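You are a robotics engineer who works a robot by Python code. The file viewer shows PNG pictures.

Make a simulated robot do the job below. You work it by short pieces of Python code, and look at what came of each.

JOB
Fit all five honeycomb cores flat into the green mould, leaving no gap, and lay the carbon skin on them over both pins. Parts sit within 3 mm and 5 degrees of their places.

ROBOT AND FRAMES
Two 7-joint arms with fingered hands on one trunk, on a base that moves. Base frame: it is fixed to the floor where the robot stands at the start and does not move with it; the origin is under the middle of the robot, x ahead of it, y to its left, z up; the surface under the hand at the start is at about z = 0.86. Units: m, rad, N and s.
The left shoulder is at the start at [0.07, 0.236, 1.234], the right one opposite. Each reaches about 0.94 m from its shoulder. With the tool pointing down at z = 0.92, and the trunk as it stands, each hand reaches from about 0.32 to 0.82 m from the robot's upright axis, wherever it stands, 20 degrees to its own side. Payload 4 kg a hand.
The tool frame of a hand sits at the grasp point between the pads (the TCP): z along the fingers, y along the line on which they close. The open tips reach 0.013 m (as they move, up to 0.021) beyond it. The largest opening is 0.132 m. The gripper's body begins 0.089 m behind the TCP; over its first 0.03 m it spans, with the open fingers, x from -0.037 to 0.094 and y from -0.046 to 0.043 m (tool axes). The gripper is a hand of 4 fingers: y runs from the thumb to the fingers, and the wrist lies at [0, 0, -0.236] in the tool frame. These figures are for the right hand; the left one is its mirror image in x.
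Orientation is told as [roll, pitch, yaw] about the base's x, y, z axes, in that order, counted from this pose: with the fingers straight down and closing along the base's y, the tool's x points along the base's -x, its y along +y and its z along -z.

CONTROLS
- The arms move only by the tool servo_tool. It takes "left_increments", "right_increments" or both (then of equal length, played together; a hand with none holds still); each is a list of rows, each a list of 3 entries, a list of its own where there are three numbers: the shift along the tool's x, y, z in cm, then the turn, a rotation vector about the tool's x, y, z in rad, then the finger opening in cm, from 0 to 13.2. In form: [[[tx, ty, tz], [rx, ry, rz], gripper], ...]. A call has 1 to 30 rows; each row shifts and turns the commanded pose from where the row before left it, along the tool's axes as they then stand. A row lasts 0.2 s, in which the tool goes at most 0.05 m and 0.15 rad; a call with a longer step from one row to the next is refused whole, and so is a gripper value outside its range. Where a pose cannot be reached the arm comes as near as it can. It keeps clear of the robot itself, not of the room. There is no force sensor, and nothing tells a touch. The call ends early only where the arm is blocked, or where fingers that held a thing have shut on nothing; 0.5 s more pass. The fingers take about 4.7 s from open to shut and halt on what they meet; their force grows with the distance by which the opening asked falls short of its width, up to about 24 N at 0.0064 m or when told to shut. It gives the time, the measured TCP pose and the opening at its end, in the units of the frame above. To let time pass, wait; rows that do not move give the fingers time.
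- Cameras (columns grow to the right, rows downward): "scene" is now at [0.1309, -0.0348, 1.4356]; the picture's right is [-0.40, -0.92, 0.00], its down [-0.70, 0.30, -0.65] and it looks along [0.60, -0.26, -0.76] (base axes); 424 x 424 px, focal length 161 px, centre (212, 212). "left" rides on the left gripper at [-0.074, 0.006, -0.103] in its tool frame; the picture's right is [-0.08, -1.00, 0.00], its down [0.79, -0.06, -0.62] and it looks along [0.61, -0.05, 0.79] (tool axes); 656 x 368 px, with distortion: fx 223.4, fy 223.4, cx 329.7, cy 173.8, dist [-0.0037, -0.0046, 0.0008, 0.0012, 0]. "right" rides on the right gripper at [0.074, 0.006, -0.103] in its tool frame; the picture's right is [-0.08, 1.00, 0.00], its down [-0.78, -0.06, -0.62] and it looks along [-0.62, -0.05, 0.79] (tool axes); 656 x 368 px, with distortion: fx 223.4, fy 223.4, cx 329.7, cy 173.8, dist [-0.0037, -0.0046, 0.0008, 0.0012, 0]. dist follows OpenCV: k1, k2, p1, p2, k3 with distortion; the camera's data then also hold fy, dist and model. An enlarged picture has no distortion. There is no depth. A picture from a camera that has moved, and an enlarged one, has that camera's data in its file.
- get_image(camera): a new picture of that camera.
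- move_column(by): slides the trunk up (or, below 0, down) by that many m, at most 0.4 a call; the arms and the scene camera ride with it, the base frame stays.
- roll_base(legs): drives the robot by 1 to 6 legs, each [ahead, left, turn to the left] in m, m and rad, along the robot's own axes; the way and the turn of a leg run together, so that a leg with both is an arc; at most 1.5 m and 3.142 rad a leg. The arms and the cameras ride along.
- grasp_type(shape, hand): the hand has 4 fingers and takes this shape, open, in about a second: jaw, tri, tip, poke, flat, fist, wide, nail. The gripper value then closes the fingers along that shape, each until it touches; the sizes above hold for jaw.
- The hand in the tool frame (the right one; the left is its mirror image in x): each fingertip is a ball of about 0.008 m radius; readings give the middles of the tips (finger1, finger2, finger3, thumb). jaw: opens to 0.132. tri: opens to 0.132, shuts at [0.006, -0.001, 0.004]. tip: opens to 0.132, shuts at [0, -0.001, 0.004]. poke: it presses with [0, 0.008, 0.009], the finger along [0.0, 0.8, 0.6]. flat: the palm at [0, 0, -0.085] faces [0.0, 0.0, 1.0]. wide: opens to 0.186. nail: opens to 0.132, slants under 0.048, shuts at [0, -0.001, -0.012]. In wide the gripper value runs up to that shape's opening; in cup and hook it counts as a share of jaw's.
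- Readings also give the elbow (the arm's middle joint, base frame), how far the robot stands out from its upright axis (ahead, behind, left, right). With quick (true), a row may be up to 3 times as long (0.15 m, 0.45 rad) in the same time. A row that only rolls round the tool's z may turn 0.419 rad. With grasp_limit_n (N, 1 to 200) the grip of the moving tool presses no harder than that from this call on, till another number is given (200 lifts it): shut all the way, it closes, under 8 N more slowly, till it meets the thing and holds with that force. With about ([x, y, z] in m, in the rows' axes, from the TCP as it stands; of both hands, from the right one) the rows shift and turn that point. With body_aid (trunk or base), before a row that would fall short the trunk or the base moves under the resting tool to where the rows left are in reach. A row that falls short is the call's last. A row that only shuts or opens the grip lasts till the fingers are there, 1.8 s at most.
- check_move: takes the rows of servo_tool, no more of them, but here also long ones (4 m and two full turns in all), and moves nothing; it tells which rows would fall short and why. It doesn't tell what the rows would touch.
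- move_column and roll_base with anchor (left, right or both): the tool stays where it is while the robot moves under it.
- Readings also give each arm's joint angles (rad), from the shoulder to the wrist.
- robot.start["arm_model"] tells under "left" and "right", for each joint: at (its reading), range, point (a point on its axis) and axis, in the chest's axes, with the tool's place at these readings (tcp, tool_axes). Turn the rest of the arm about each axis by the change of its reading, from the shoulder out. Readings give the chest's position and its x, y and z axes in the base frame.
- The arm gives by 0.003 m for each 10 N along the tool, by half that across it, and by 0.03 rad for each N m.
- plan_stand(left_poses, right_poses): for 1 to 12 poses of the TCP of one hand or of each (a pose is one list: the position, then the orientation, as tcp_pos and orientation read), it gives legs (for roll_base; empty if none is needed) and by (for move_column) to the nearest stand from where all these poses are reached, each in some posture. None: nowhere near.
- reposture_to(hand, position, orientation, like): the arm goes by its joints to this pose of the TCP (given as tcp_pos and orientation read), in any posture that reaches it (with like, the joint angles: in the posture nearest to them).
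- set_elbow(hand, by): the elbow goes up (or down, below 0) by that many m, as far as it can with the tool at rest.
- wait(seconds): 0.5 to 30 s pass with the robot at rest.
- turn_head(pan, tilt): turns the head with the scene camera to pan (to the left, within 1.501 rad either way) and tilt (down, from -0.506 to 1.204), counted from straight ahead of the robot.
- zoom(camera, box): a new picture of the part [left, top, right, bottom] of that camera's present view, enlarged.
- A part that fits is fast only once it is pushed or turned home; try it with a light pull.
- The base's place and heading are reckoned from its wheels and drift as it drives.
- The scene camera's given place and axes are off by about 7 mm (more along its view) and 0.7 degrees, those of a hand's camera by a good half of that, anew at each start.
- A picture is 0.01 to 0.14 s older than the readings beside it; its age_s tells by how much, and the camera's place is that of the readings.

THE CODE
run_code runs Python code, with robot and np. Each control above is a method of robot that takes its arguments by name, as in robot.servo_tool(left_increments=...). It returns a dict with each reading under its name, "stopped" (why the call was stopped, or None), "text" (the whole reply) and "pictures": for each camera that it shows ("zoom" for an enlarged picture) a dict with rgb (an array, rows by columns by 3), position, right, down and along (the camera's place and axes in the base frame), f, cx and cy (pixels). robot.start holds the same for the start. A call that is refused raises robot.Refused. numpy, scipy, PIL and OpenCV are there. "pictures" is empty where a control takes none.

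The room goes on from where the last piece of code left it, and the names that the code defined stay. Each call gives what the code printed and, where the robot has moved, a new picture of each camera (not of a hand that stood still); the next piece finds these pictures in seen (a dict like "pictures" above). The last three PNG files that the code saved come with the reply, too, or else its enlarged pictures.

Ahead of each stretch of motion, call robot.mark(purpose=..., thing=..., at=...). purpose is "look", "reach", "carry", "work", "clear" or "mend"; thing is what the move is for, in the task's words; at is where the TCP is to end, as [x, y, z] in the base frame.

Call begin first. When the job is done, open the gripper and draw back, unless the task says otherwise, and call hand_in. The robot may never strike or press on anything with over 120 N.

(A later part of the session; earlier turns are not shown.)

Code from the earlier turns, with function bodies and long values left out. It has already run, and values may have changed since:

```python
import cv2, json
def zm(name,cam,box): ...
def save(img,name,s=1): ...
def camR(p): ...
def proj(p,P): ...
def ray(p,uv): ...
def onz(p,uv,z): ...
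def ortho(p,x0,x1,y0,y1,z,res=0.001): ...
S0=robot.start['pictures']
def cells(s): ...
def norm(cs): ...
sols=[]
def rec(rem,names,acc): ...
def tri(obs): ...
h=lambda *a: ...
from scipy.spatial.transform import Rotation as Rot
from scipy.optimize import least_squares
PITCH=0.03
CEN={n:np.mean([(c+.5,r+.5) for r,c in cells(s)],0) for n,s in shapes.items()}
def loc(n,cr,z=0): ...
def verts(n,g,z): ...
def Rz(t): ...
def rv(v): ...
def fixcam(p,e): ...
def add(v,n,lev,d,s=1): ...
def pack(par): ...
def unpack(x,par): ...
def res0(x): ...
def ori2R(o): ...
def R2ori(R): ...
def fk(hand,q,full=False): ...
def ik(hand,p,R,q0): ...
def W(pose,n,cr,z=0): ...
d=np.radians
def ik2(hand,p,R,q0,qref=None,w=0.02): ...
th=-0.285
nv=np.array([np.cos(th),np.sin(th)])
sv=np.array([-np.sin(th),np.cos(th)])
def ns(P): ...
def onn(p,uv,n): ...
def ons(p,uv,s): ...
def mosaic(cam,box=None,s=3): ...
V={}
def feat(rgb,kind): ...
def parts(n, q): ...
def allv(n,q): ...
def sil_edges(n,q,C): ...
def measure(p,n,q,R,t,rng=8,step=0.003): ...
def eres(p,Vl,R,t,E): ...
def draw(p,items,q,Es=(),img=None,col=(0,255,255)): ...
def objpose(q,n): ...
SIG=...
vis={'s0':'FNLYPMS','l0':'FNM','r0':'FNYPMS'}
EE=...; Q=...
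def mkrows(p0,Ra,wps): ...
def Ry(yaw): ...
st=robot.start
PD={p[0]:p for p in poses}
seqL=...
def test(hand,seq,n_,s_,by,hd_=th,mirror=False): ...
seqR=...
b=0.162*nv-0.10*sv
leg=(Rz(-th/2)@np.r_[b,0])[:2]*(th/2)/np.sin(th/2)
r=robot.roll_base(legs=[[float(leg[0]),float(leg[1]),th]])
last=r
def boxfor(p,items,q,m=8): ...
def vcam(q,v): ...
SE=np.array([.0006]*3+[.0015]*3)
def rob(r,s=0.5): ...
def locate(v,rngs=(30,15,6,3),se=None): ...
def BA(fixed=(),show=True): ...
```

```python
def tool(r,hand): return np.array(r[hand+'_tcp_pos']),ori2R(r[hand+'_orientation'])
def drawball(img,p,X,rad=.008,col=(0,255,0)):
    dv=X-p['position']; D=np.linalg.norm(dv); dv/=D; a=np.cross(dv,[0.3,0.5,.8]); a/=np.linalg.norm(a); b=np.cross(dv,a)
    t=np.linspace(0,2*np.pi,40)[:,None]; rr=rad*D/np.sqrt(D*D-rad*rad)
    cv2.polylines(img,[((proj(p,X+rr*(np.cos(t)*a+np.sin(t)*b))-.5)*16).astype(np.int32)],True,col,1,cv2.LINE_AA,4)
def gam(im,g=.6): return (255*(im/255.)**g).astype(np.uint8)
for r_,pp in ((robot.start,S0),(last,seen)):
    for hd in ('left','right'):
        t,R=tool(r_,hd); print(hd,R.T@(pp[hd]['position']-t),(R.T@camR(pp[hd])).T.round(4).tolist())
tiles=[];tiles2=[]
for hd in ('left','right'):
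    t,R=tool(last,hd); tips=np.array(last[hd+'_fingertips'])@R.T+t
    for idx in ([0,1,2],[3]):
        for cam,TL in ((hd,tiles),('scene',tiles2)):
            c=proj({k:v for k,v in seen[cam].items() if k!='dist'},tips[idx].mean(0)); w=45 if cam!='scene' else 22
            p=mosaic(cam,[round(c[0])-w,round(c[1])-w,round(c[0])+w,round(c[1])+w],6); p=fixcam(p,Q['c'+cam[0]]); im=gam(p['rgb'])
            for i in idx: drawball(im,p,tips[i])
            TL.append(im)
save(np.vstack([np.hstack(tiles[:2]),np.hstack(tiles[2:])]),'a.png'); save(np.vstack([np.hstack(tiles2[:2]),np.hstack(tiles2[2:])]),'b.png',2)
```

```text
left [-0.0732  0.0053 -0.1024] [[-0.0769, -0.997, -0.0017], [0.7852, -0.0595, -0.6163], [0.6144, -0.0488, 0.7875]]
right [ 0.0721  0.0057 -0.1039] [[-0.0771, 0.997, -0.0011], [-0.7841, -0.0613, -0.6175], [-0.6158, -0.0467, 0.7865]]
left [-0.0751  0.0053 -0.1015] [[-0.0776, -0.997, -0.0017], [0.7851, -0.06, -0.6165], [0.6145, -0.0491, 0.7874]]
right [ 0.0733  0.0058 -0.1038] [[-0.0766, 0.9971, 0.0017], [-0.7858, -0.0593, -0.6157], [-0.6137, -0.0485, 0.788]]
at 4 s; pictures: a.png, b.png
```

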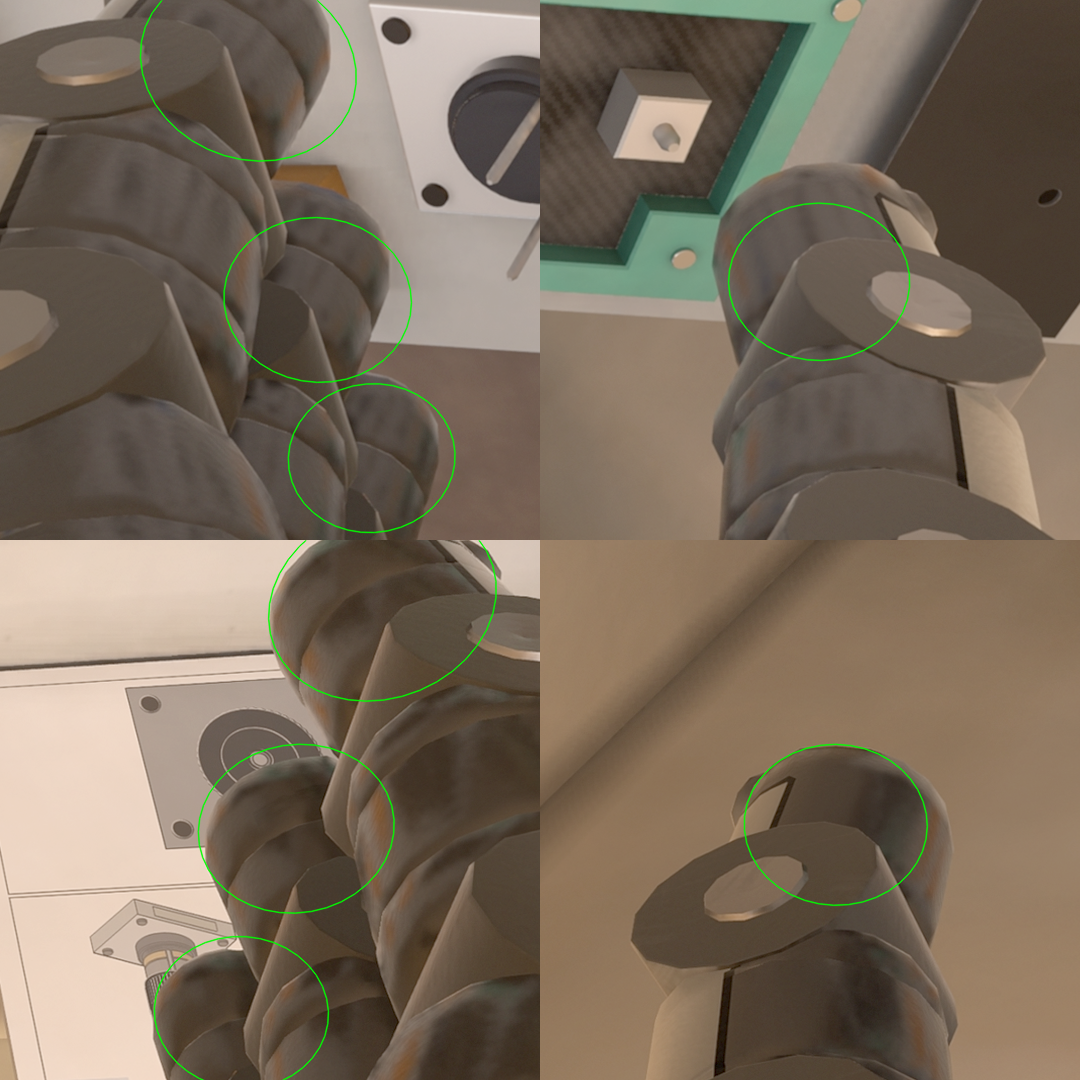

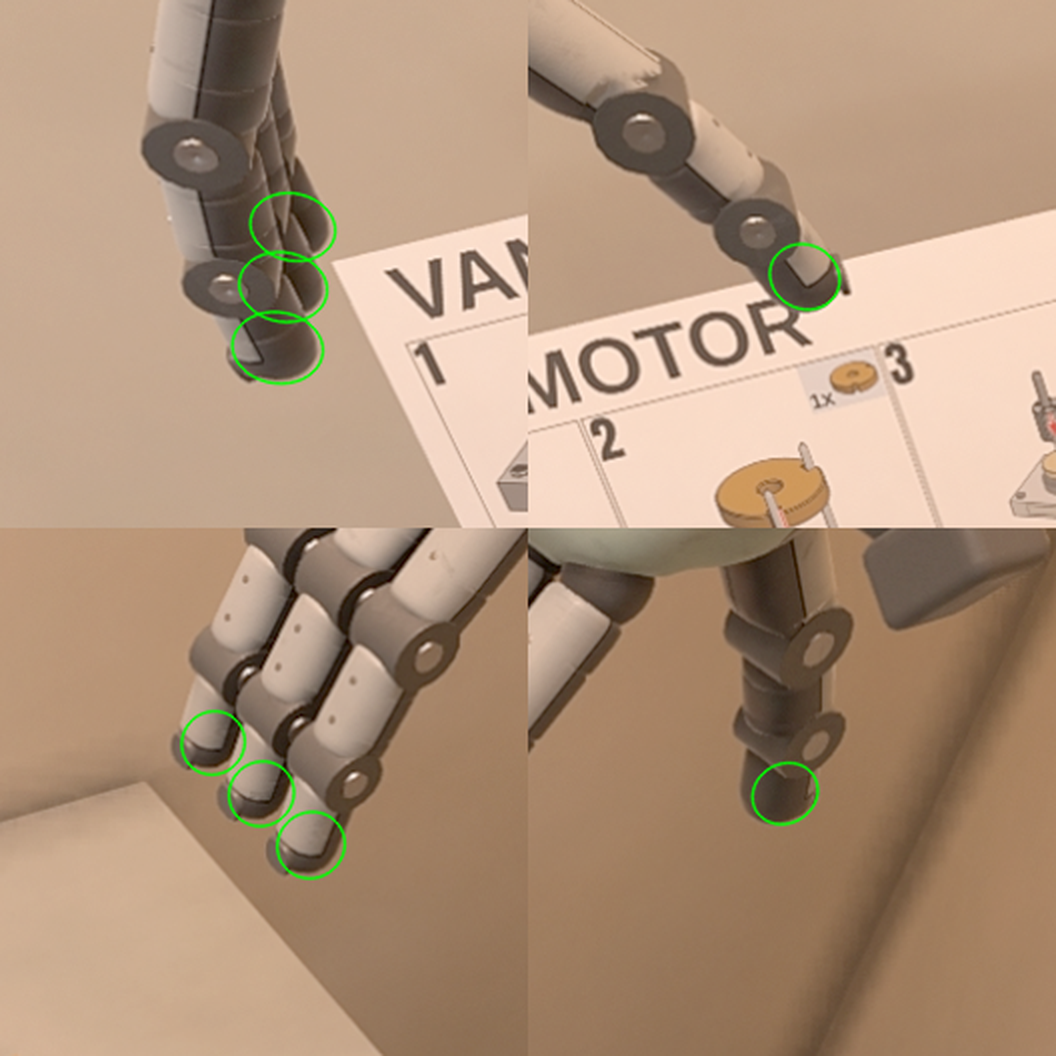

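```python
def orth(R): u,s,vt=np.linalg.svd(R); return u@vt
MNT={'left':(np.array([-.074,.0056,-.103]),orth(np.array([[-0.077,-0.997,-0.0007],[0.785,-0.060,-0.6165],[0.6146,-0.0483,0.7874]]).T)),
     'right':(np.array([.074,.0056,-.103]),orth(np.array([[-0.077,0.997,-0.0007],[-0.785,-0.060,-0.6165],[-0.6146,-0.0483,0.7874]]).T))}
def tool_from_cam(p,hd):
    R=camR(p)@MNT[hd][1].T; return np.asarray(p['position'])-R@MNT[hd][0],R
man={('left',0):{0:[(320,5),(329,40),(327,60)],1:[(300,183),(335,190),(365,208),(385,240),(389,265)],2:[(380,374),(410,384),(430,405),(438,432)]},
('left',1):{3:[(173,250),(178,215),(205,183),(250,166),(295,163),(335,170)]},
('right',0):{0:[(300,20),(275,55),(270,85)],1:[(315,216),(280,217),(240,235),(212,270),(206,305)],2:[(230,410),(195,417),(165,445),(155,475)]},
('right',1):{3:[(260,214),(305,206),(350,214),(390,240),(410,285)]}}
TIPOBS=[]
for (hd,k),dd in man.items():
    t,R=tool(last,hd); tips=np.array(last[hd+'_fingertips'])@R.T+t; idx=[[0,1,2],[3]][k]
    c=proj({k:v for k,v in seen[hd].items() if k!='dist'},tips[idx].mean(0)); l,tt=round(c[0])-45,round(c[1])-45
    for i,L in dd.items():
        for u,v_ in L:
            dv=np.array([(u/6+l-329.7)/223.4,(v_/6+tt-173.8)/223.4,1]); TIPOBS.append((hd,i,dv/np.linalg.norm(dv)))
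TIP=np.array([[.023,.0738,.0053],[0,.0738,.0053],[-.023,.0738,.0053],[0,-.0757,.0038]])
Q['rad']=np.array([.0083,.0095])
def tipres(q):
    r=[]
    for hd,i,dv in TIPOBS:
        e=q['c'+hd[0]]; m,Rm=MNT[hd]; o=m+Rm@e[:3]; dd=Rm@rv(e[3:])@dv; X=TIP[i]*([-1,1,1] if hd=='left' else 1)
        r.append(np.linalg.norm(np.cross(X-o,dd))-q['rad'][int(i==3)])
    return np.array(r)
def BA(fixed=(),show=True):
    fr={k:v for k,v in Q.items() if k not in fixed}
    def f(x):
        q=dict(Q); q.update(unpack(x,fr)); cams={v:vcam(q,v) for v in vis}; VL={n:allv(n,q) for n in 'FNLYPMS'}
        r=rob(np.concatenate([eres(cams[v],VL[n],*objpose(q,n),E) for (v,n),E in EE.items()]))*0.6
        return np.r_[r,np.concatenate([q[k]/SIG[k] for k in SIG]),np.concatenate([q['e'+v]/SE for v in vis]),q['odo']/.02,(q['dzf']+q['H'])/.0002,(q['c']-.0005)/.0003,(q['cw']-.001)/.0003,
                     tipres(q)/.0003,(q['rad']-[.0083,.0095])/.0004]
    s=least_squares(f,pack(fr),x_scale=0.001,max_nfev=20); Q.update(unpack(s.x,fr))
    sd=unpack(np.sqrt(np.diag(np.linalg.pinv(s.jac.T@s.jac))),fr)
    for k in fr:
        if show is True or k in show: print(k,(Q[k]*1000).round(2),(sd[k]*1000).round(2))
BA(show=['L','M','zt','cs','cl','cr','rad','odo']+['e'+v for v in vis]); print((tipres(Q)*1000).round(2))
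for r_,pp in ((robot.start,S0),(last,seen)):
    for hd in ('left','right'):
        t,R=tool_from_cam(pp[hd],hd); print(hd,t,R2ori(R),r_[hd+'_tcp_pos'])
```

```text
L [ 863.14  -31.08 -245.41] [0.69 0.65 1.89]
M [ 457.78 -355.31 -282.28] [0.47 0.47 1.23]
zt [861.35] [0.53]
cs [ 3.8  -0.04 -5.19  1.2  -6.07  5.96] [0.76 0.65 0.65 1.12 1.33 1.34]
cl [-1.22 -1.29 -1.39 -1.74 -0.52  2.82] [0.26 0.27 0.39 1.15 1.25 1.1 ]
cr [-3.04 -1.63 -1.    1.58 -2.43 -2.48] [0.26 0.28 0.39 1.14 1.22 1.09]
odo [-3.65  4.45  1.21] [0.67 0.7  1.05]
es0 [ 0.16 -0.15 -0.07  0.23 -0.15 -0.03] [0.52 0.48 0.46 1.08 1.12 1.13]
el0 [-0.41  0.08 -1.55  0.77  1.05 -0.65] [0.46 0.45 0.41 1.12 1.08 1.09]
er0 [-0.37 -0.95 -0.16  0.21 -1.49 -1.2 ] [0.43 0.44 0.4  1.07 1.06 1.07]
es1 [-0.1   0.15  0.04 -0.2  -0.02  0.19] [0.52 0.48 0.46 1.08 1.12 1.13]
er1 [-0.27 -0.66  0.99  0.94  1.03 -0.07] [0.43 0.45 0.41 1.07 1.06 1.07]
el1 [-0.15  0.23 -0.27 -0.96 -1.26 -0.02] [0.46 0.45 0.41 1.11 1.08 1.09]
rad [7.88 9.44] [0.24 0.19]
[ 0.01 -0.14 -0.26 -0.23 -0.1   0.02 -0.12 -0.2  -0.12  0.22  0.17 -0.08 -0.38  0.09  0.14 -0.23 -0.13  0.39 -0.08  0.14  0.1   0.13  0.3   0.32  0.18  0.02
 -0.26 -0.01 -0.11 -0.12 -0.08 -0.11  0.02  0.22  0.03]
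left [0.5808 0.0777 1.1482] [ 0.0022  0.0017 -0.0001] [0.5816, 0.0781, 1.1488]
right [ 0.4466 -0.3631  1.1392] [0.0032 0.0006 0.001 ] [0.4446, -0.3633, 1.1382]
left [ 0.7085 -0.2239  1.2473] [ 0.0032  0.0039 -0.2755] [0.7075, -0.2232, 1.2488]
right [ 0.4575 -0.611   1.2386] [ 0.0025  0.0042 -0.2766] [0.4569, -0.6109, 1.2379]
at 4 s; pictures: none, as the robot has not moved
```

```python
def NS(n,s,z): return np.r_[n*nv+s*sv,z]
def cur(hd):
    r=robot.get_image(camera=hd); return tool_from_cam(r['pictures'][hd],hd)
def yawof(R): return R2ori(R)[2]
def smooth(P,rad):
    out=[P[0]]
    for i in range(1,len(P)-1):
        a,b,c=P[i-1],P[i],P[i+1]; la,lc=np.linalg.norm((a-b)[:3]),np.linalg.norm((c-b)[:3])
        A=b+(a-b)*min(.5,rad/la); C=b+(c-b)*min(.5,rad/lc)
        for t in np.linspace(0,1,12): out.append((1-t)**2*A+2*t*(1-t)*b+t*t*C)
    return np.array(out+[P[-1]])
def plan(p0,Ra,g0,vias,P1,R1,g1,turn=None,vmax=.042,v0=.012,v1=.008,acc=.012,rad=.06):
    # vias: (pos, share of turn, share of opening)
    dy=(yawof(R1)-yawof(Ra)+np.pi)%(2*np.pi)-np.pi
    if turn is not None and dy*turn<0: dy+=2*np.pi*np.sign(turn)
    rest=Rot.from_matrix(R1@(Rz(dy)@Ra).T).as_rotvec()
    P=smooth(np.array([np.r_[p0,0,0]]+[np.r_[p,a,b] for p,a,b in vias]+[np.r_[P1,1,1]]),rad)
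    D=np.diff(P,axis=0); ds=np.maximum(np.linalg.norm(D[:,:3],axis=1),np.abs(D[:,3])*np.hypot(dy,np.linalg.norm(rest))/.142*vmax)+1e-9; S=np.r_[0,np.cumsum(ds)]
    for n in range(1,90):
        k=np.arange(n); v=np.minimum(vmax,np.minimum(v0+acc*k,v1+acc*k[::-1]))
        if v.sum()>=S[-1]: break
    ss=np.cumsum(v)/v.sum()*S[-1]; X=np.stack([np.interp(ss,S,P[:,i]) for i in range(5)],1)
    w=[(x[:3],rv(rest*x[3])@Rz(dy*x[3])@Ra,g0+(g1-g0)*x[4]) for x in X]
    return mkrows(p0,Ra,w),w
def brief(r,hd):
    print('t',r['time_s'],'stopped',r['stopped'],'tcp',r[hd+'_tcp_pos'],r[hd+'_orientation'],'w',r[hd+'_grip_width'],'\n tips',r[hd+'_fingertips'],'\n q',r[hd+'_joint angles'],'chest',r['chest position'])
def run(hd,rows,**kw):
    global last
    for i in range(0,len(rows),30):
        last=robot.servo_tool(**{hd+'_increments':rows[i:i+30]},**kw)
        if last['stopped']: print(last['text']); break
    brief(last,hd); return last
def chk(hd,rows):
    t=robot.check_move(**{hd+'_increments':rows[:30]})['text'].split('\n')[0]; print(len(rows),t); return 'every row' in t
def grip_pose(n,cr,yaw,dz=0):
    R,t=objpose(Q,n); return R@loc(n,cr,dz)+t,Ry(Q[n][2]+d(yaw))
p0,Ra=cur('left'); P1,R1=grip_pose('L',(.92,.5),90,.03)
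rows,w=plan(p0,Ra,13.2,[(NS(.835,.25,1.07),.9,.8)],P1,R1,4.6,rad=.12)
print(ns(np.array([x[0] for x in w])))
if chk('left',rows):
    robot.mark(purpose='reach',thing='honeycomb core (L shape)',at=P1.tolist()); run('left',rows)
    p,R=cur('left'); print(P1,R2ori(R1),p,R2ori(R))
```

```text
[[ 0.7453 -0.0088  1.2426]
 [ 0.7501  0.0052  1.2334]
 [ 0.7573  0.026   1.2194]
 [ 0.7658  0.0504  1.2032]
 [ 0.7742  0.0747  1.187 ]
 [ 0.7826  0.099   1.1707]
 [ 0.7911  0.1234  1.1545]
 [ 0.7995  0.1477  1.1382]
 [ 0.808   0.1719  1.1213]
 [ 0.8163  0.1956  1.1015]
 [ 0.8245  0.2185  1.0771]
 [ 0.8321  0.2388  1.0455]
 [ 0.8371  0.2505  1.0088]
 [ 0.8391  0.2529  0.9699]
 [ 0.8403  0.2537  0.9402]
 [ 0.8411  0.2542  0.9216]
 [ 0.8414  0.2545  0.9142]]
17 every row is in reach
t 7.8 stopped None tcp [0.8805, 0.0088, 0.9162] [0.002, 0.005, 1.323] w 0.0437 
 tips [[-0.023, 0.0302, 0.0046], [0.0003, 0.0295, 0.0052], [0.0227, 0.0301, 0.0054], [-0.0005, -0.0289, 0.0022]] 
 q [1.574, 0.389, -2.208, 0.702, -1.126, 0.475, -1.122] chest [0.1307, -0.1403, 1.3334]
[0.879  0.0076 0.9142] [0.     0.     1.3254] [0.8798 0.0095 0.9165] [0.0025 0.0015 1.3229]
at 8 s; pictures: scene, left
```

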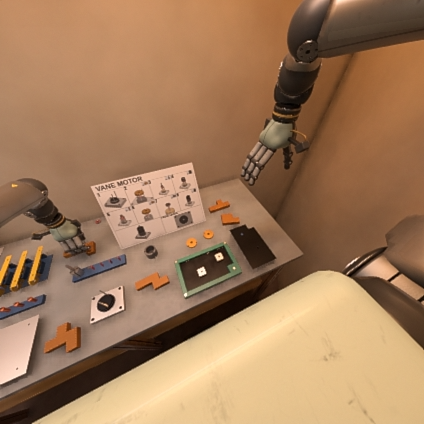

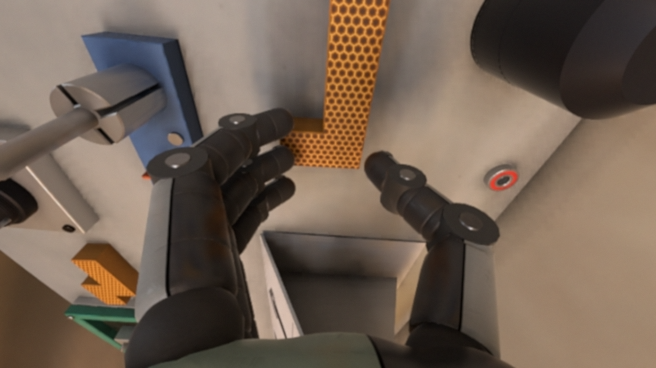

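```python
def savej(img,name,maxw=1400):
    s=min(1,maxw/img.shape[1]); save(img,name,s)
V['l2']=mosaic('left',[55,0,420,350],3); vis['l2']='LNM'; locate('l2')
def truetool(v,hd):
    # tool pose in map frame from located camera
    p=vcam(Q,v); e=Q['c'+hd[0]]; Rn=camR(p)@rv(e[3:]).T; pn=p['position']-Rn@e[:3]
    R=Rn@MNT[hd][1].T; return pn-R@MNT[hd][0],R
t,R=truetool('l2','left'); print(t,R2ori(R))
p=vcam(Q,'l2'); im=draw(p,[(n,*objpose(Q,n)) for n in 'LNM'],Q,[EE['l2',n] for n in 'LNM'],img=gam(p['rgb'],.8))
for i,X in enumerate(np.array(last['left_fingertips'])@R.T+t): drawball(im,p,X,Q['rad'][int(i==3)])
savej(im,'a.png'); savej(V['s1']['rgb'][:600,:700],'b.png')
```

```text
l2 [-6.4 -3.5  2.5 -4.6  3.2 -9. ] {'N': (82, 0.6), 'M': (95, 0.23)}
[0.874  0.0113 0.9128] [0.0052 0.0062 1.332 ]
at 8 s; pictures: a.png, b.png
```

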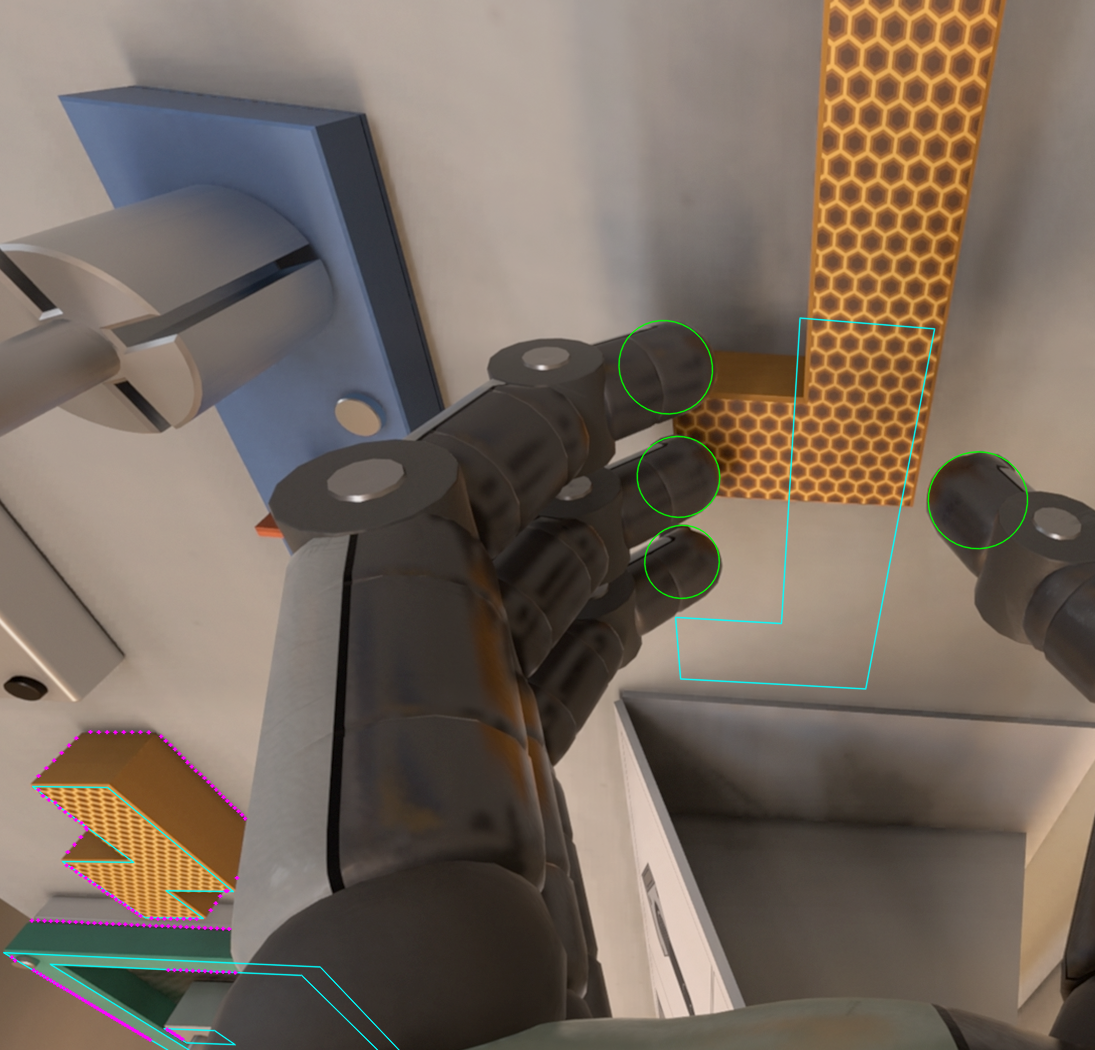

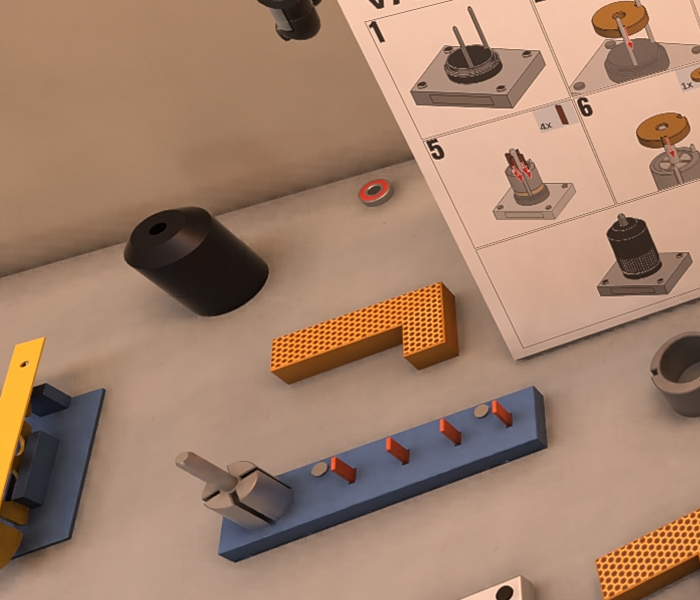

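```python
V['s2']=mosaic('scene',[35,190,285,362],6); vis['s2']='FNYPMS'; locate('s2')
p=vcam(Q,'s2'); im=draw(p,[(n,*objpose(Q,n)) for n in 'FNLYPMS'],Q); savej(im,'a.png')
```

```text
s2 [-0.7  0.7 -0.6  0.5  0.3 -0.2] {'F': (114, 0.15), 'N': (115, 0.16), 'Y': (116, 0.11), 'P': (102, 0.19), 'M': (302, 0.25), 'S': (127, 0.1)}
at 8 s; pictures: a.png
```

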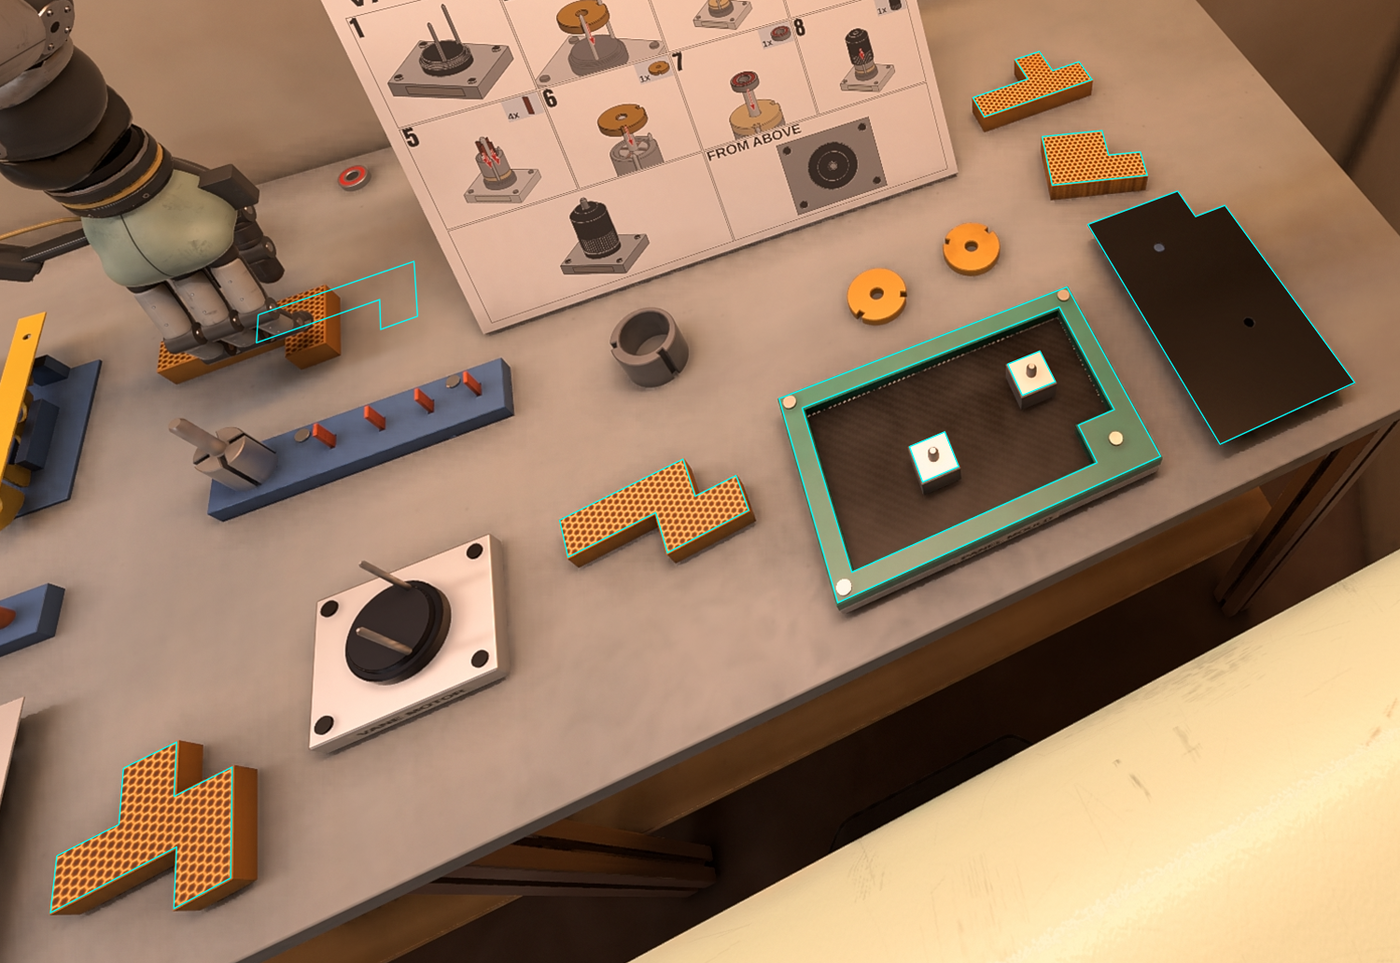

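```python
def forget(n):
    for k in [k for k in EE if k[1]==n]: del EE[k]
    for v in vis: vis[v]=vis[v].replace(n,'')
forget('L'); Q['el2']=np.zeros(6)
def fitobj(n,cams,R,t,rngs=(30,15,6,3),dof=range(6),sig=np.array([.01]*3+[.1]*3),verbose=True):
    dof=list(dof); Vl=allv(n,Q); x=np.zeros(6)
    def mk(x): return rv(x[3:])@R,t+x[:3]
    for rng in rngs:
        Es=[measure(p,n,Q,*mk(x),rng=rng if p['cam']!='scene' else max(3,rng//2),step=.002) for p in cams]
        def f(y):
            z=np.zeros(6); z[dof]=y
            return np.r_[rob(np.concatenate([eres(p,Vl,*mk(z),E) for p,E in zip(cams,Es)]),max(.5,rng/5)),z/sig]
        s=least_squares(f,x[dof],x_scale=.001); x[dof]=s.x
    if verbose: print(n,'d',(x*1000).round(1),'sd',(1000*np.sqrt(np.diag(np.linalg.inv(s.jac.T@s.jac)))).round(2),[(len(E),float(np.median(np.abs(eres(p,Vl,*mk(x),E))).round(2)) if len(E) else 0) for p,E in zip(cams,Es)])
    return (*mk(x),Es)
p=vcam(Q,'l2'); R,t=objpose(Q,'L'); c=onz(p,[(912,505)],t[2])[0]; t=t+c-(R@verts('L',.0005,0)[1]+t)
R,t,Es=fitobj('L',[vcam(Q,'s2')],R,t,dof=(0,1,5))
Q['L']=np.array([t[0],t[1],np.arctan2(R[1,0],R[0,0])]); vis['l2']='LNM'; vis['s2']+='L'; locate('l2'); locate('s2',rngs=(3,))
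SHAPE=['H','g','gs','c','dzs','dzm','gi','go','cw','dzw','dzf','dzo','gb']
BA(show=['L','M','zt','H','g','c','cl','el2','es2'])
print('L',ns(objpose(Q,'L')[1]),'grip',ns(grip_pose('L',(.92,.5),90)[0]))
s1=vcam(Q,'s1'); s0m=vcam(Q,'s0')
print('housing base',ns(onz(s1,[(200,314),(235,311),(262,290),(268,270)],.8613)))
pl=fixcam(seen['left'],Q['cl']+Q['el2']); print(ns(onz(pl,[(471,35),(475,60),(485,5)],.8613)))
print('housing top',ns(onn(s1,[(160,228)],.965)))
print('rack',ns(onz(s1,[(104,390),(73,536)],.866)))
save(gam(mosaic('left',[400,0,656,200],3)['rgb']),'a.png')
```

```text
L d [-2.  -0.9  0.   0.   0.   8.7] sd [0.07 0.05 1.42] [(137, 0.08)]
l2 [-2.1 -0.4  0.4 -2.2  1.7  2.1] {'L': (77, 0.18), 'N': (81, 0.81), 'M': (96, 0.28)}
s2 [-0.7  0.7 -0.6  0.5  0.3 -0.2] {'F': (114, 0.16), 'N': (115, 0.16), 'Y': (116, 0.11), 'P': (102, 0.19), 'M': (302, 0.25), 'S': (127, 0.1), 'L': (92, 0.08)}
L [ 887.55   33.85 -238.98] [0.48 0.46 1.31]
M [ 458.25 -355.29 -283.27] [0.4  0.42 0.94]
zt [861.4] [0.5]
H [23.55] [0.14]
g [0.53] [0.02]
cl [-1.32 -1.3  -1.48 -1.95 -0.48  3.65] [0.23 0.26 0.37 0.95 1.05 0.97]
c [1.43] [0.16]
el2 [-0.76 -0.11  0.46 -0.42 -0.19  0.93] [0.48 0.41 0.39 1.01 1.01 0.95]
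es2 [-0.21  0.33 -0.28  0.31 -0.09  0.04] [0.44 0.42 0.37 0.91 0.92 0.91]
L [[0.8422 0.282  0.885 ]] grip [[0.8463 0.3237 0.885 ]]
housing base [[0.9242 0.352  0.8613]
 [0.9161 0.3264 0.8613]
 [0.9295 0.3084 0.8613]
 [0.9492 0.3058 0.8613]]
[[0.9184 0.3241 0.8613]
 [0.9278 0.3112 0.8613]
 [0.9191 0.339  0.8613]]
housing top [[0.965  0.3465 0.9243]]
rack [[0.8741 0.4062 0.866 ]
 [0.7573 0.404  0.866 ]]
at 8 s; pictures: a.png
```

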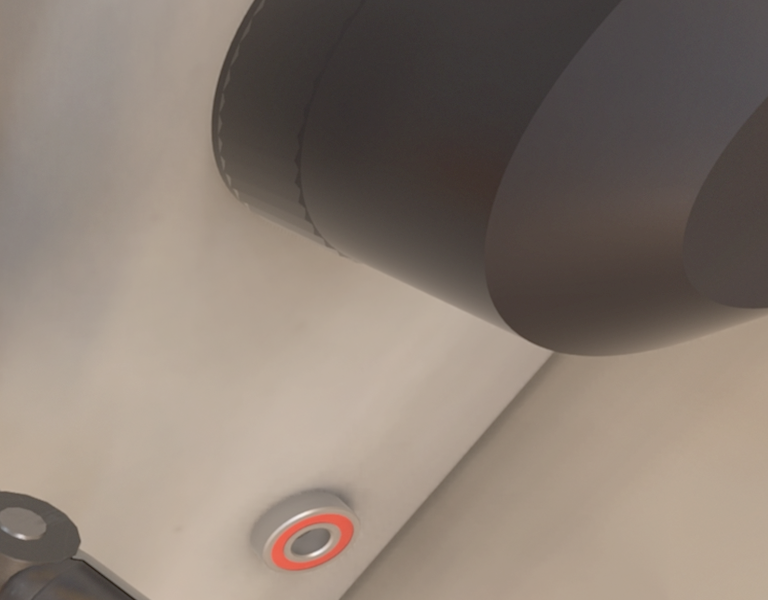

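```python
def toolcam(hd,p):
    q=dict(p); m,Rm=MNT[hd]; q['position']=m; q['right'],q['down'],q['along']=Rm.T; return fixcam(q,Q['c'+hd[0]])
def onx(p,uv,x):
    dd=ray(p,uv); o=np.asarray(p['position']); return o+dd*((x-o[0])/dd[:,0])[:,None]
tc=toolcam('left',seen['left'])
print('thumb',onx(tc,[(472,222),(498,232),(408,175)],-.011)); print('finger',onx(tc,[(176,160),(146,168),(236,119)],-.033))
a=mosaic('left',[60,235,150,315],6); b=mosaic('left',[280,100,370,180],6)
save(np.hstack([gam(a['rgb'],.8),gam(b['rgb'],.8)]),'a.png',1.3)
p0,Ra=truetool('l2','left'); P1,R1=grip_pose('L',(.92,.5),90,-.002)
rows,w=plan(p0,Ra,4.6,[(P1+[0,0,.03],1,1)],P1,R1,4.2,rad=.01); chk('left',rows)
```

```text
thumb [[-0.011  -0.054  -0.0462]
 [-0.011  -0.062  -0.0505]
 [-0.011  -0.0363 -0.0181]]
finger [[-0.033   0.0518 -0.0461]
 [-0.033   0.058  -0.0508]
 [-0.033   0.0434 -0.0148]]
5 every row is in reach
at 8 s; pictures: scene, a.png
```

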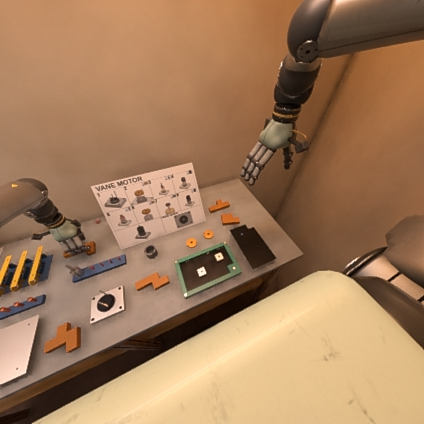

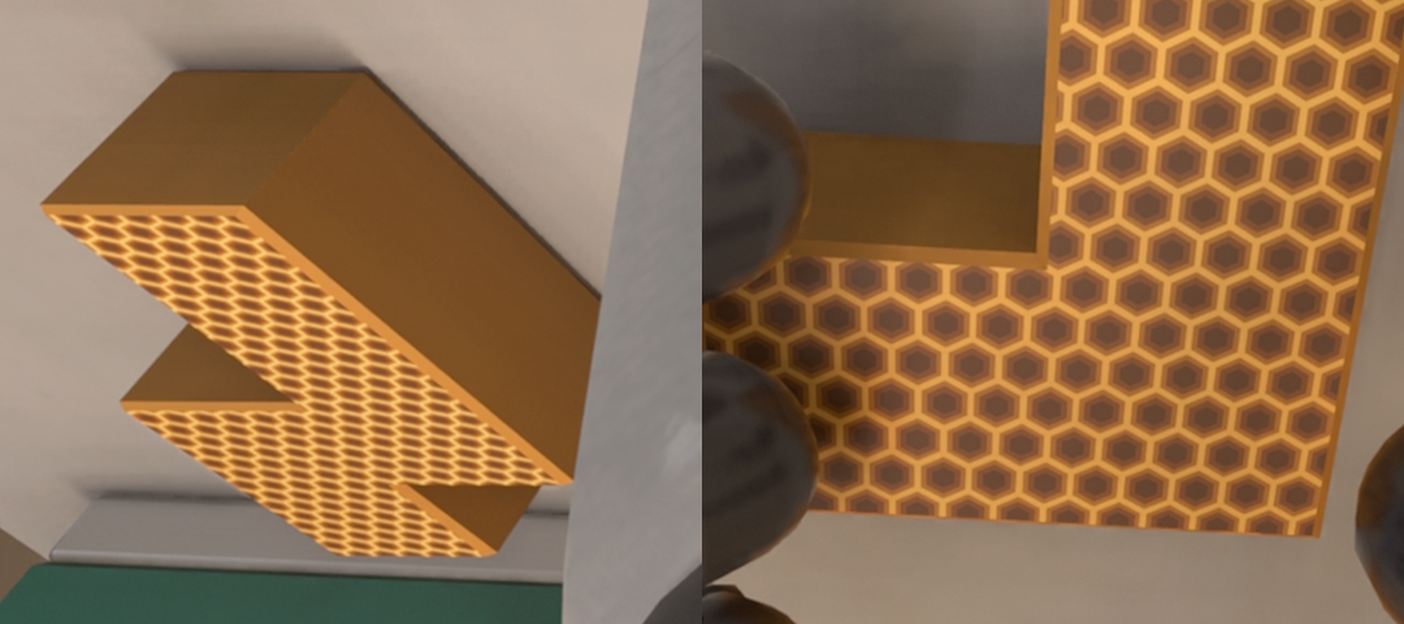

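```python
X,e=tri([(vcam(Q,'s1'),(25,364)),(vcam(Q,'s0'),(65,108))]); print('beam',ns(X),e)
assert X[2]<0.95
Q['c']=np.array([.0012]); Q['H']=np.array([.0232]); Q['cw']=np.array([.0012])
BA(fixed=['c','cw'],show=['zt','H','g','dzm','dzw','gi','gb'])
p0,Ra=truetool('l2','left'); P1,R1=grip_pose('L',(.92,.5),90,-.002)
rows,w=plan(p0,Ra,4.6,[(P1+[0,0,.03],1,1)],P1,R1,4.2,rad=.015,v0=.01,v1=.006,acc=.007)
robot.mark(purpose='reach',thing='honeycomb core (L shape)',at=P1.tolist()); run('left',rows)
def look(v,hd,names,box=None,s=3):
    p=robot.get_image(camera=hd)['pictures'][hd]
    if box is None: box=boxfor(p,[(n,*objpose(Q,n)) for n in names],Q,15)
    V[v]=mosaic(hd,box,s); vis[v]=names; locate(v)
    if hd!='scene': t,R=truetool(v,hd); print('tool',t,R2ori(R)); return t,R
def show(v,hd,items,Es=(),name='a.png'):
    p=vcam(Q,v); im=draw(p,items,Q,Es,img=gam(p['rgb'],.8))
    if hd!='scene':
        t,R=truetool(v,hd)
        for i,X in enumerate(np.array(last[hd+'_fingertips'])@R.T+t): drawball(im,p,X,Q['rad'][int(i==3)])
    savej(im,name,1100)
def tocr(n,R,t,X):
    l=(np.atleast_2d(X)-t)@R; return (np.c_[-l[:,1]+CEN[n][0]*PITCH,-l[:,0]+CEN[n][1]*PITCH,l[:,2]]*1000).round(2)
t,R=look('l3','left','L',[200,40,480,280]); print(P1,R2ori(R1))
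print(tocr('L',*objpose(Q,'L'),np.array(last['left_fingertips'])@R.T+t))
show('l3','left',[('L',*objpose(Q,'L'))],[EE['l3','L']])
```

```text
beam [[0.8816 0.4274 0.9112]] [0.0007445803429949302, 0.0007445803429948451]
zt [861.4] [0.5]
H [23.34] [0.06]
g [0.53] [0.02]
dzm [37.4] [0.14]
gi [-0.46] [0.04]
dzw [-9.89] [0.12]
gb [1.33] [0.07]
t 9.8 stopped None tcp [0.9033, 0.0739, 0.8811] [0.001, -0.003, 1.331] w 0.0425 
 tips [[-0.0236, 0.0289, 0.0053], [-0.0003, 0.0285, 0.0049], [0.0233, 0.0289, 0.005], [-0.0002, -0.0304, 0.0044]] 
 q [1.44, 0.302, -2.485, 0.356, -0.96, 0.791, -1.154] chest [0.1307, -0.14, 1.3334]
l3 [-0.7  2.4  2.  -2.8  0.1  0.9] {'L': (114, 0.11)}
tool [0.9019 0.0701 0.8816] [-0.0003 -0.0016  1.3306]
[0.9032 0.0726 0.8827] [0.     0.     1.3317]
[[  6.74  44.53  -8.41]
 [ 30.04  44.15  -8.05]
 [ 53.64  44.58  -8.19]
 [ 30.21 -14.75  -7.53]]
at 10 s; pictures: scene, left, a.png
```

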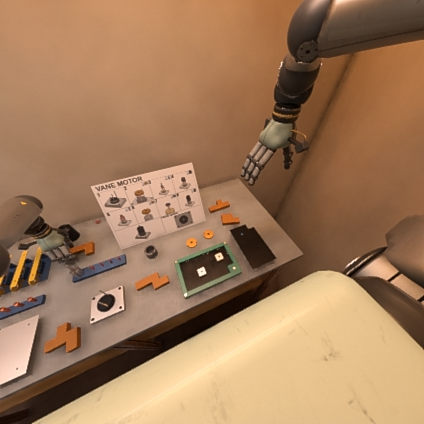

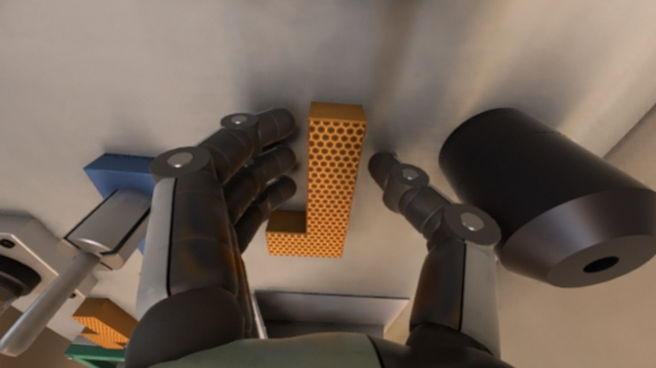

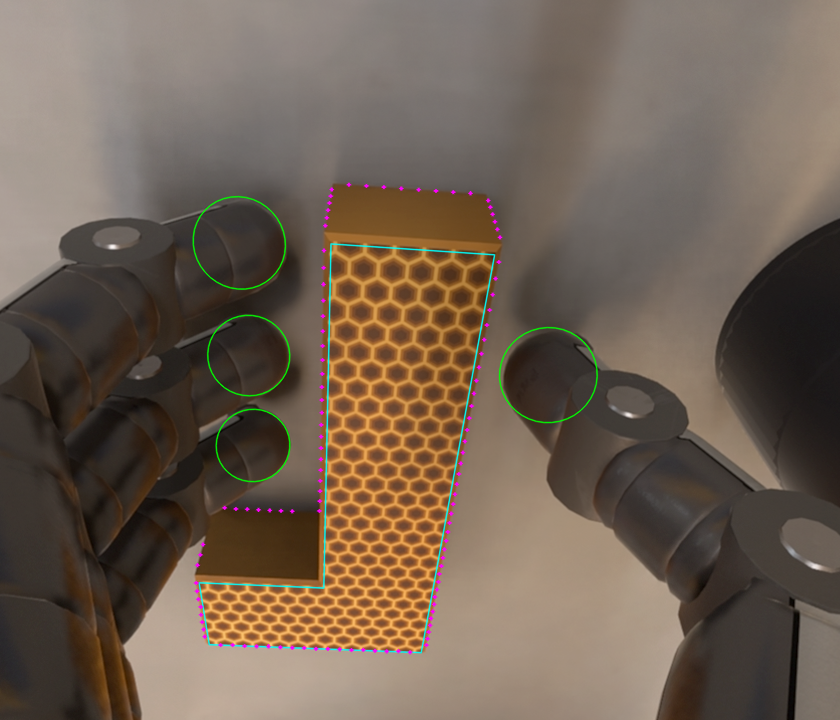

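```python
p0,Ra=truetool('l3','left'); P1,R1=grip_pose('L',(.91,.5),90,-.0007)
rows=mkrows(p0,Ra,[(P1,R1,3.8),(P1,R1,0)])
run('left',rows,grasp_limit_n=15)
t,R=look('l4','left','L',[200,40,480,280]); print(P1,R2ori(R1))
print(tocr('L',*objpose(Q,'L'),np.array(last['left_fingertips'])@R.T+t))
show('l4','left',[('L',*objpose(Q,'L'))],[EE['l4','L']])
```

```text
t 12.2 stopped None tcp [0.9038, 0.0765, 0.8861] [-0.001, -0.003, 1.331] w 0.0259 
 tips [[-0.0231, 0.0199, 0.0053], [0.0005, 0.0195, 0.0052], [0.0224, 0.0203, 0.0051], [-0.0001, -0.0207, 0.0028]] 
 q [1.452, 0.316, -2.464, 0.372, -0.979, 0.773, -1.175] chest [0.1308, -0.1401, 1.3334]
l4 [  0.5   0.6   3.3  -0.7 -10.   -9.6] {'L': (90, 0.23)}
tool [0.903  0.0733 0.8843] [ 0.0118 -0.0021  1.3346]
[0.9033 0.0729 0.884 ] [0.     0.     1.3317]
[[ 3.93 35.38 -5.51]
 [27.53 34.91 -5.46]
 [49.43 35.65 -5.4 ]
 [26.82 -5.31 -3.54]]
at 12 s; pictures: scene, left, a.png
```

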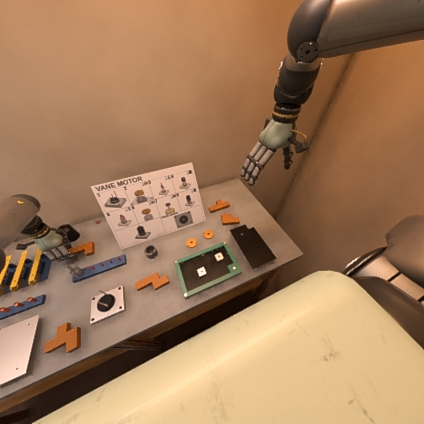

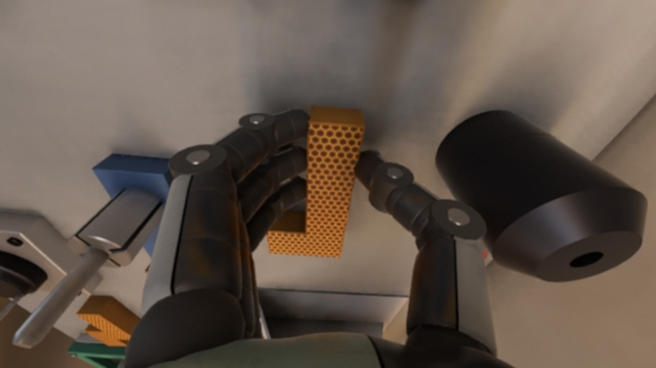

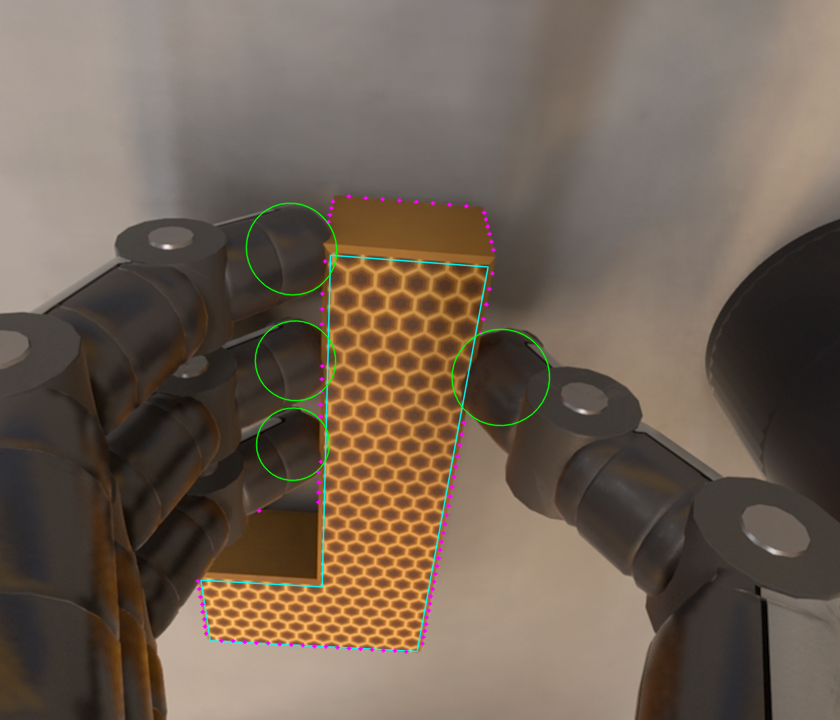

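```python
def dropview(v):
    for k in [k for k in EE if k[0]==v]: del EE[k]
    vis.pop(v,None)
p0,Ra=truetool('l4','left'); dropview('l4')
PLACE={}
for n,(fl,k,cs) in sols[0].items(): PLACE[n]=(np.mean([(c+.5,r+.5) for r,c in cs],0),k*np.pi/2)
PLACE['S']=(CEN['M'],0)
def seat(n,dz=0):
    R,t=objpose(Q,'M'); return R@Rz(PLACE[n][1]),R@loc('M',PLACE[n][0],dz)+t
Ro,to=objpose(Q,'L'); HELD=(Ra.T@Ro,Ra.T@(to-p0))
def toolfor(n,dz=0,du=0,dv=0):
    Ro,to=seat(n,dz); to=to+objpose(Q,'M')[0]@np.array([-dv,-du,0]); R=Ro@HELD[0].T; return to-R@HELD[1],R
robot.mark(purpose='carry',thing='honeycomb core (L shape)',at=toolfor('L')[0].tolist())
rows,w=plan(p0,Ra,0,[],p0+NS(-.008,0,.05),Ra,0,v0=.008,v1=.015); run('left',rows)
def inhand(n,hd,box=[200,40,480,300],rngs=(30,12,5,3),name='a.png'):
    global HELD
    p=toolcam(hd,mosaic(hd,box,3)); R,t,Es=fitobj(n,[p],*HELD,rngs=rngs); HELD=(R,t)
    print('tips in part',tocr(n,R,t,np.array(last[hd+'_fingertips'])).tolist(),'up in tool',R[:,2])
    if name: savej(draw(p,[(n,R,t)],Q,Es,img=gam(p['rgb'],.8)),name)
inhand('L','left')
```

```text
t 13.4 stopped None tcp [0.8945, 0.08, 0.9345] [-0.001, -0.003, 1.331] w 0.0257 
 tips [[-0.0231, 0.0199, 0.0053], [0.0005, 0.0195, 0.0052], [0.0224, 0.0203, 0.0051], [-0.0001, -0.0207, 0.0028]] 
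 q [1.583, 0.449, -2.232, 0.593, -1.169, 0.531, -1.281] chest [0.1305, -0.1398, 1.3332]
L d [-0.   0.1  0.   9.3  0.1 -0.6] sd [0.05 0.02 0.08 2.24 1.44 0.42] [(148, 0.16)]
tips in part [[3.95, 35.32, -5.35], [27.54, 34.86, -5.31], [49.45, 35.61, -5.24], [26.86, -5.38, -3.76]] up in tool [-0.0022  0.0211 -0.9998]
at 13 s; pictures: scene, left, a.png
```

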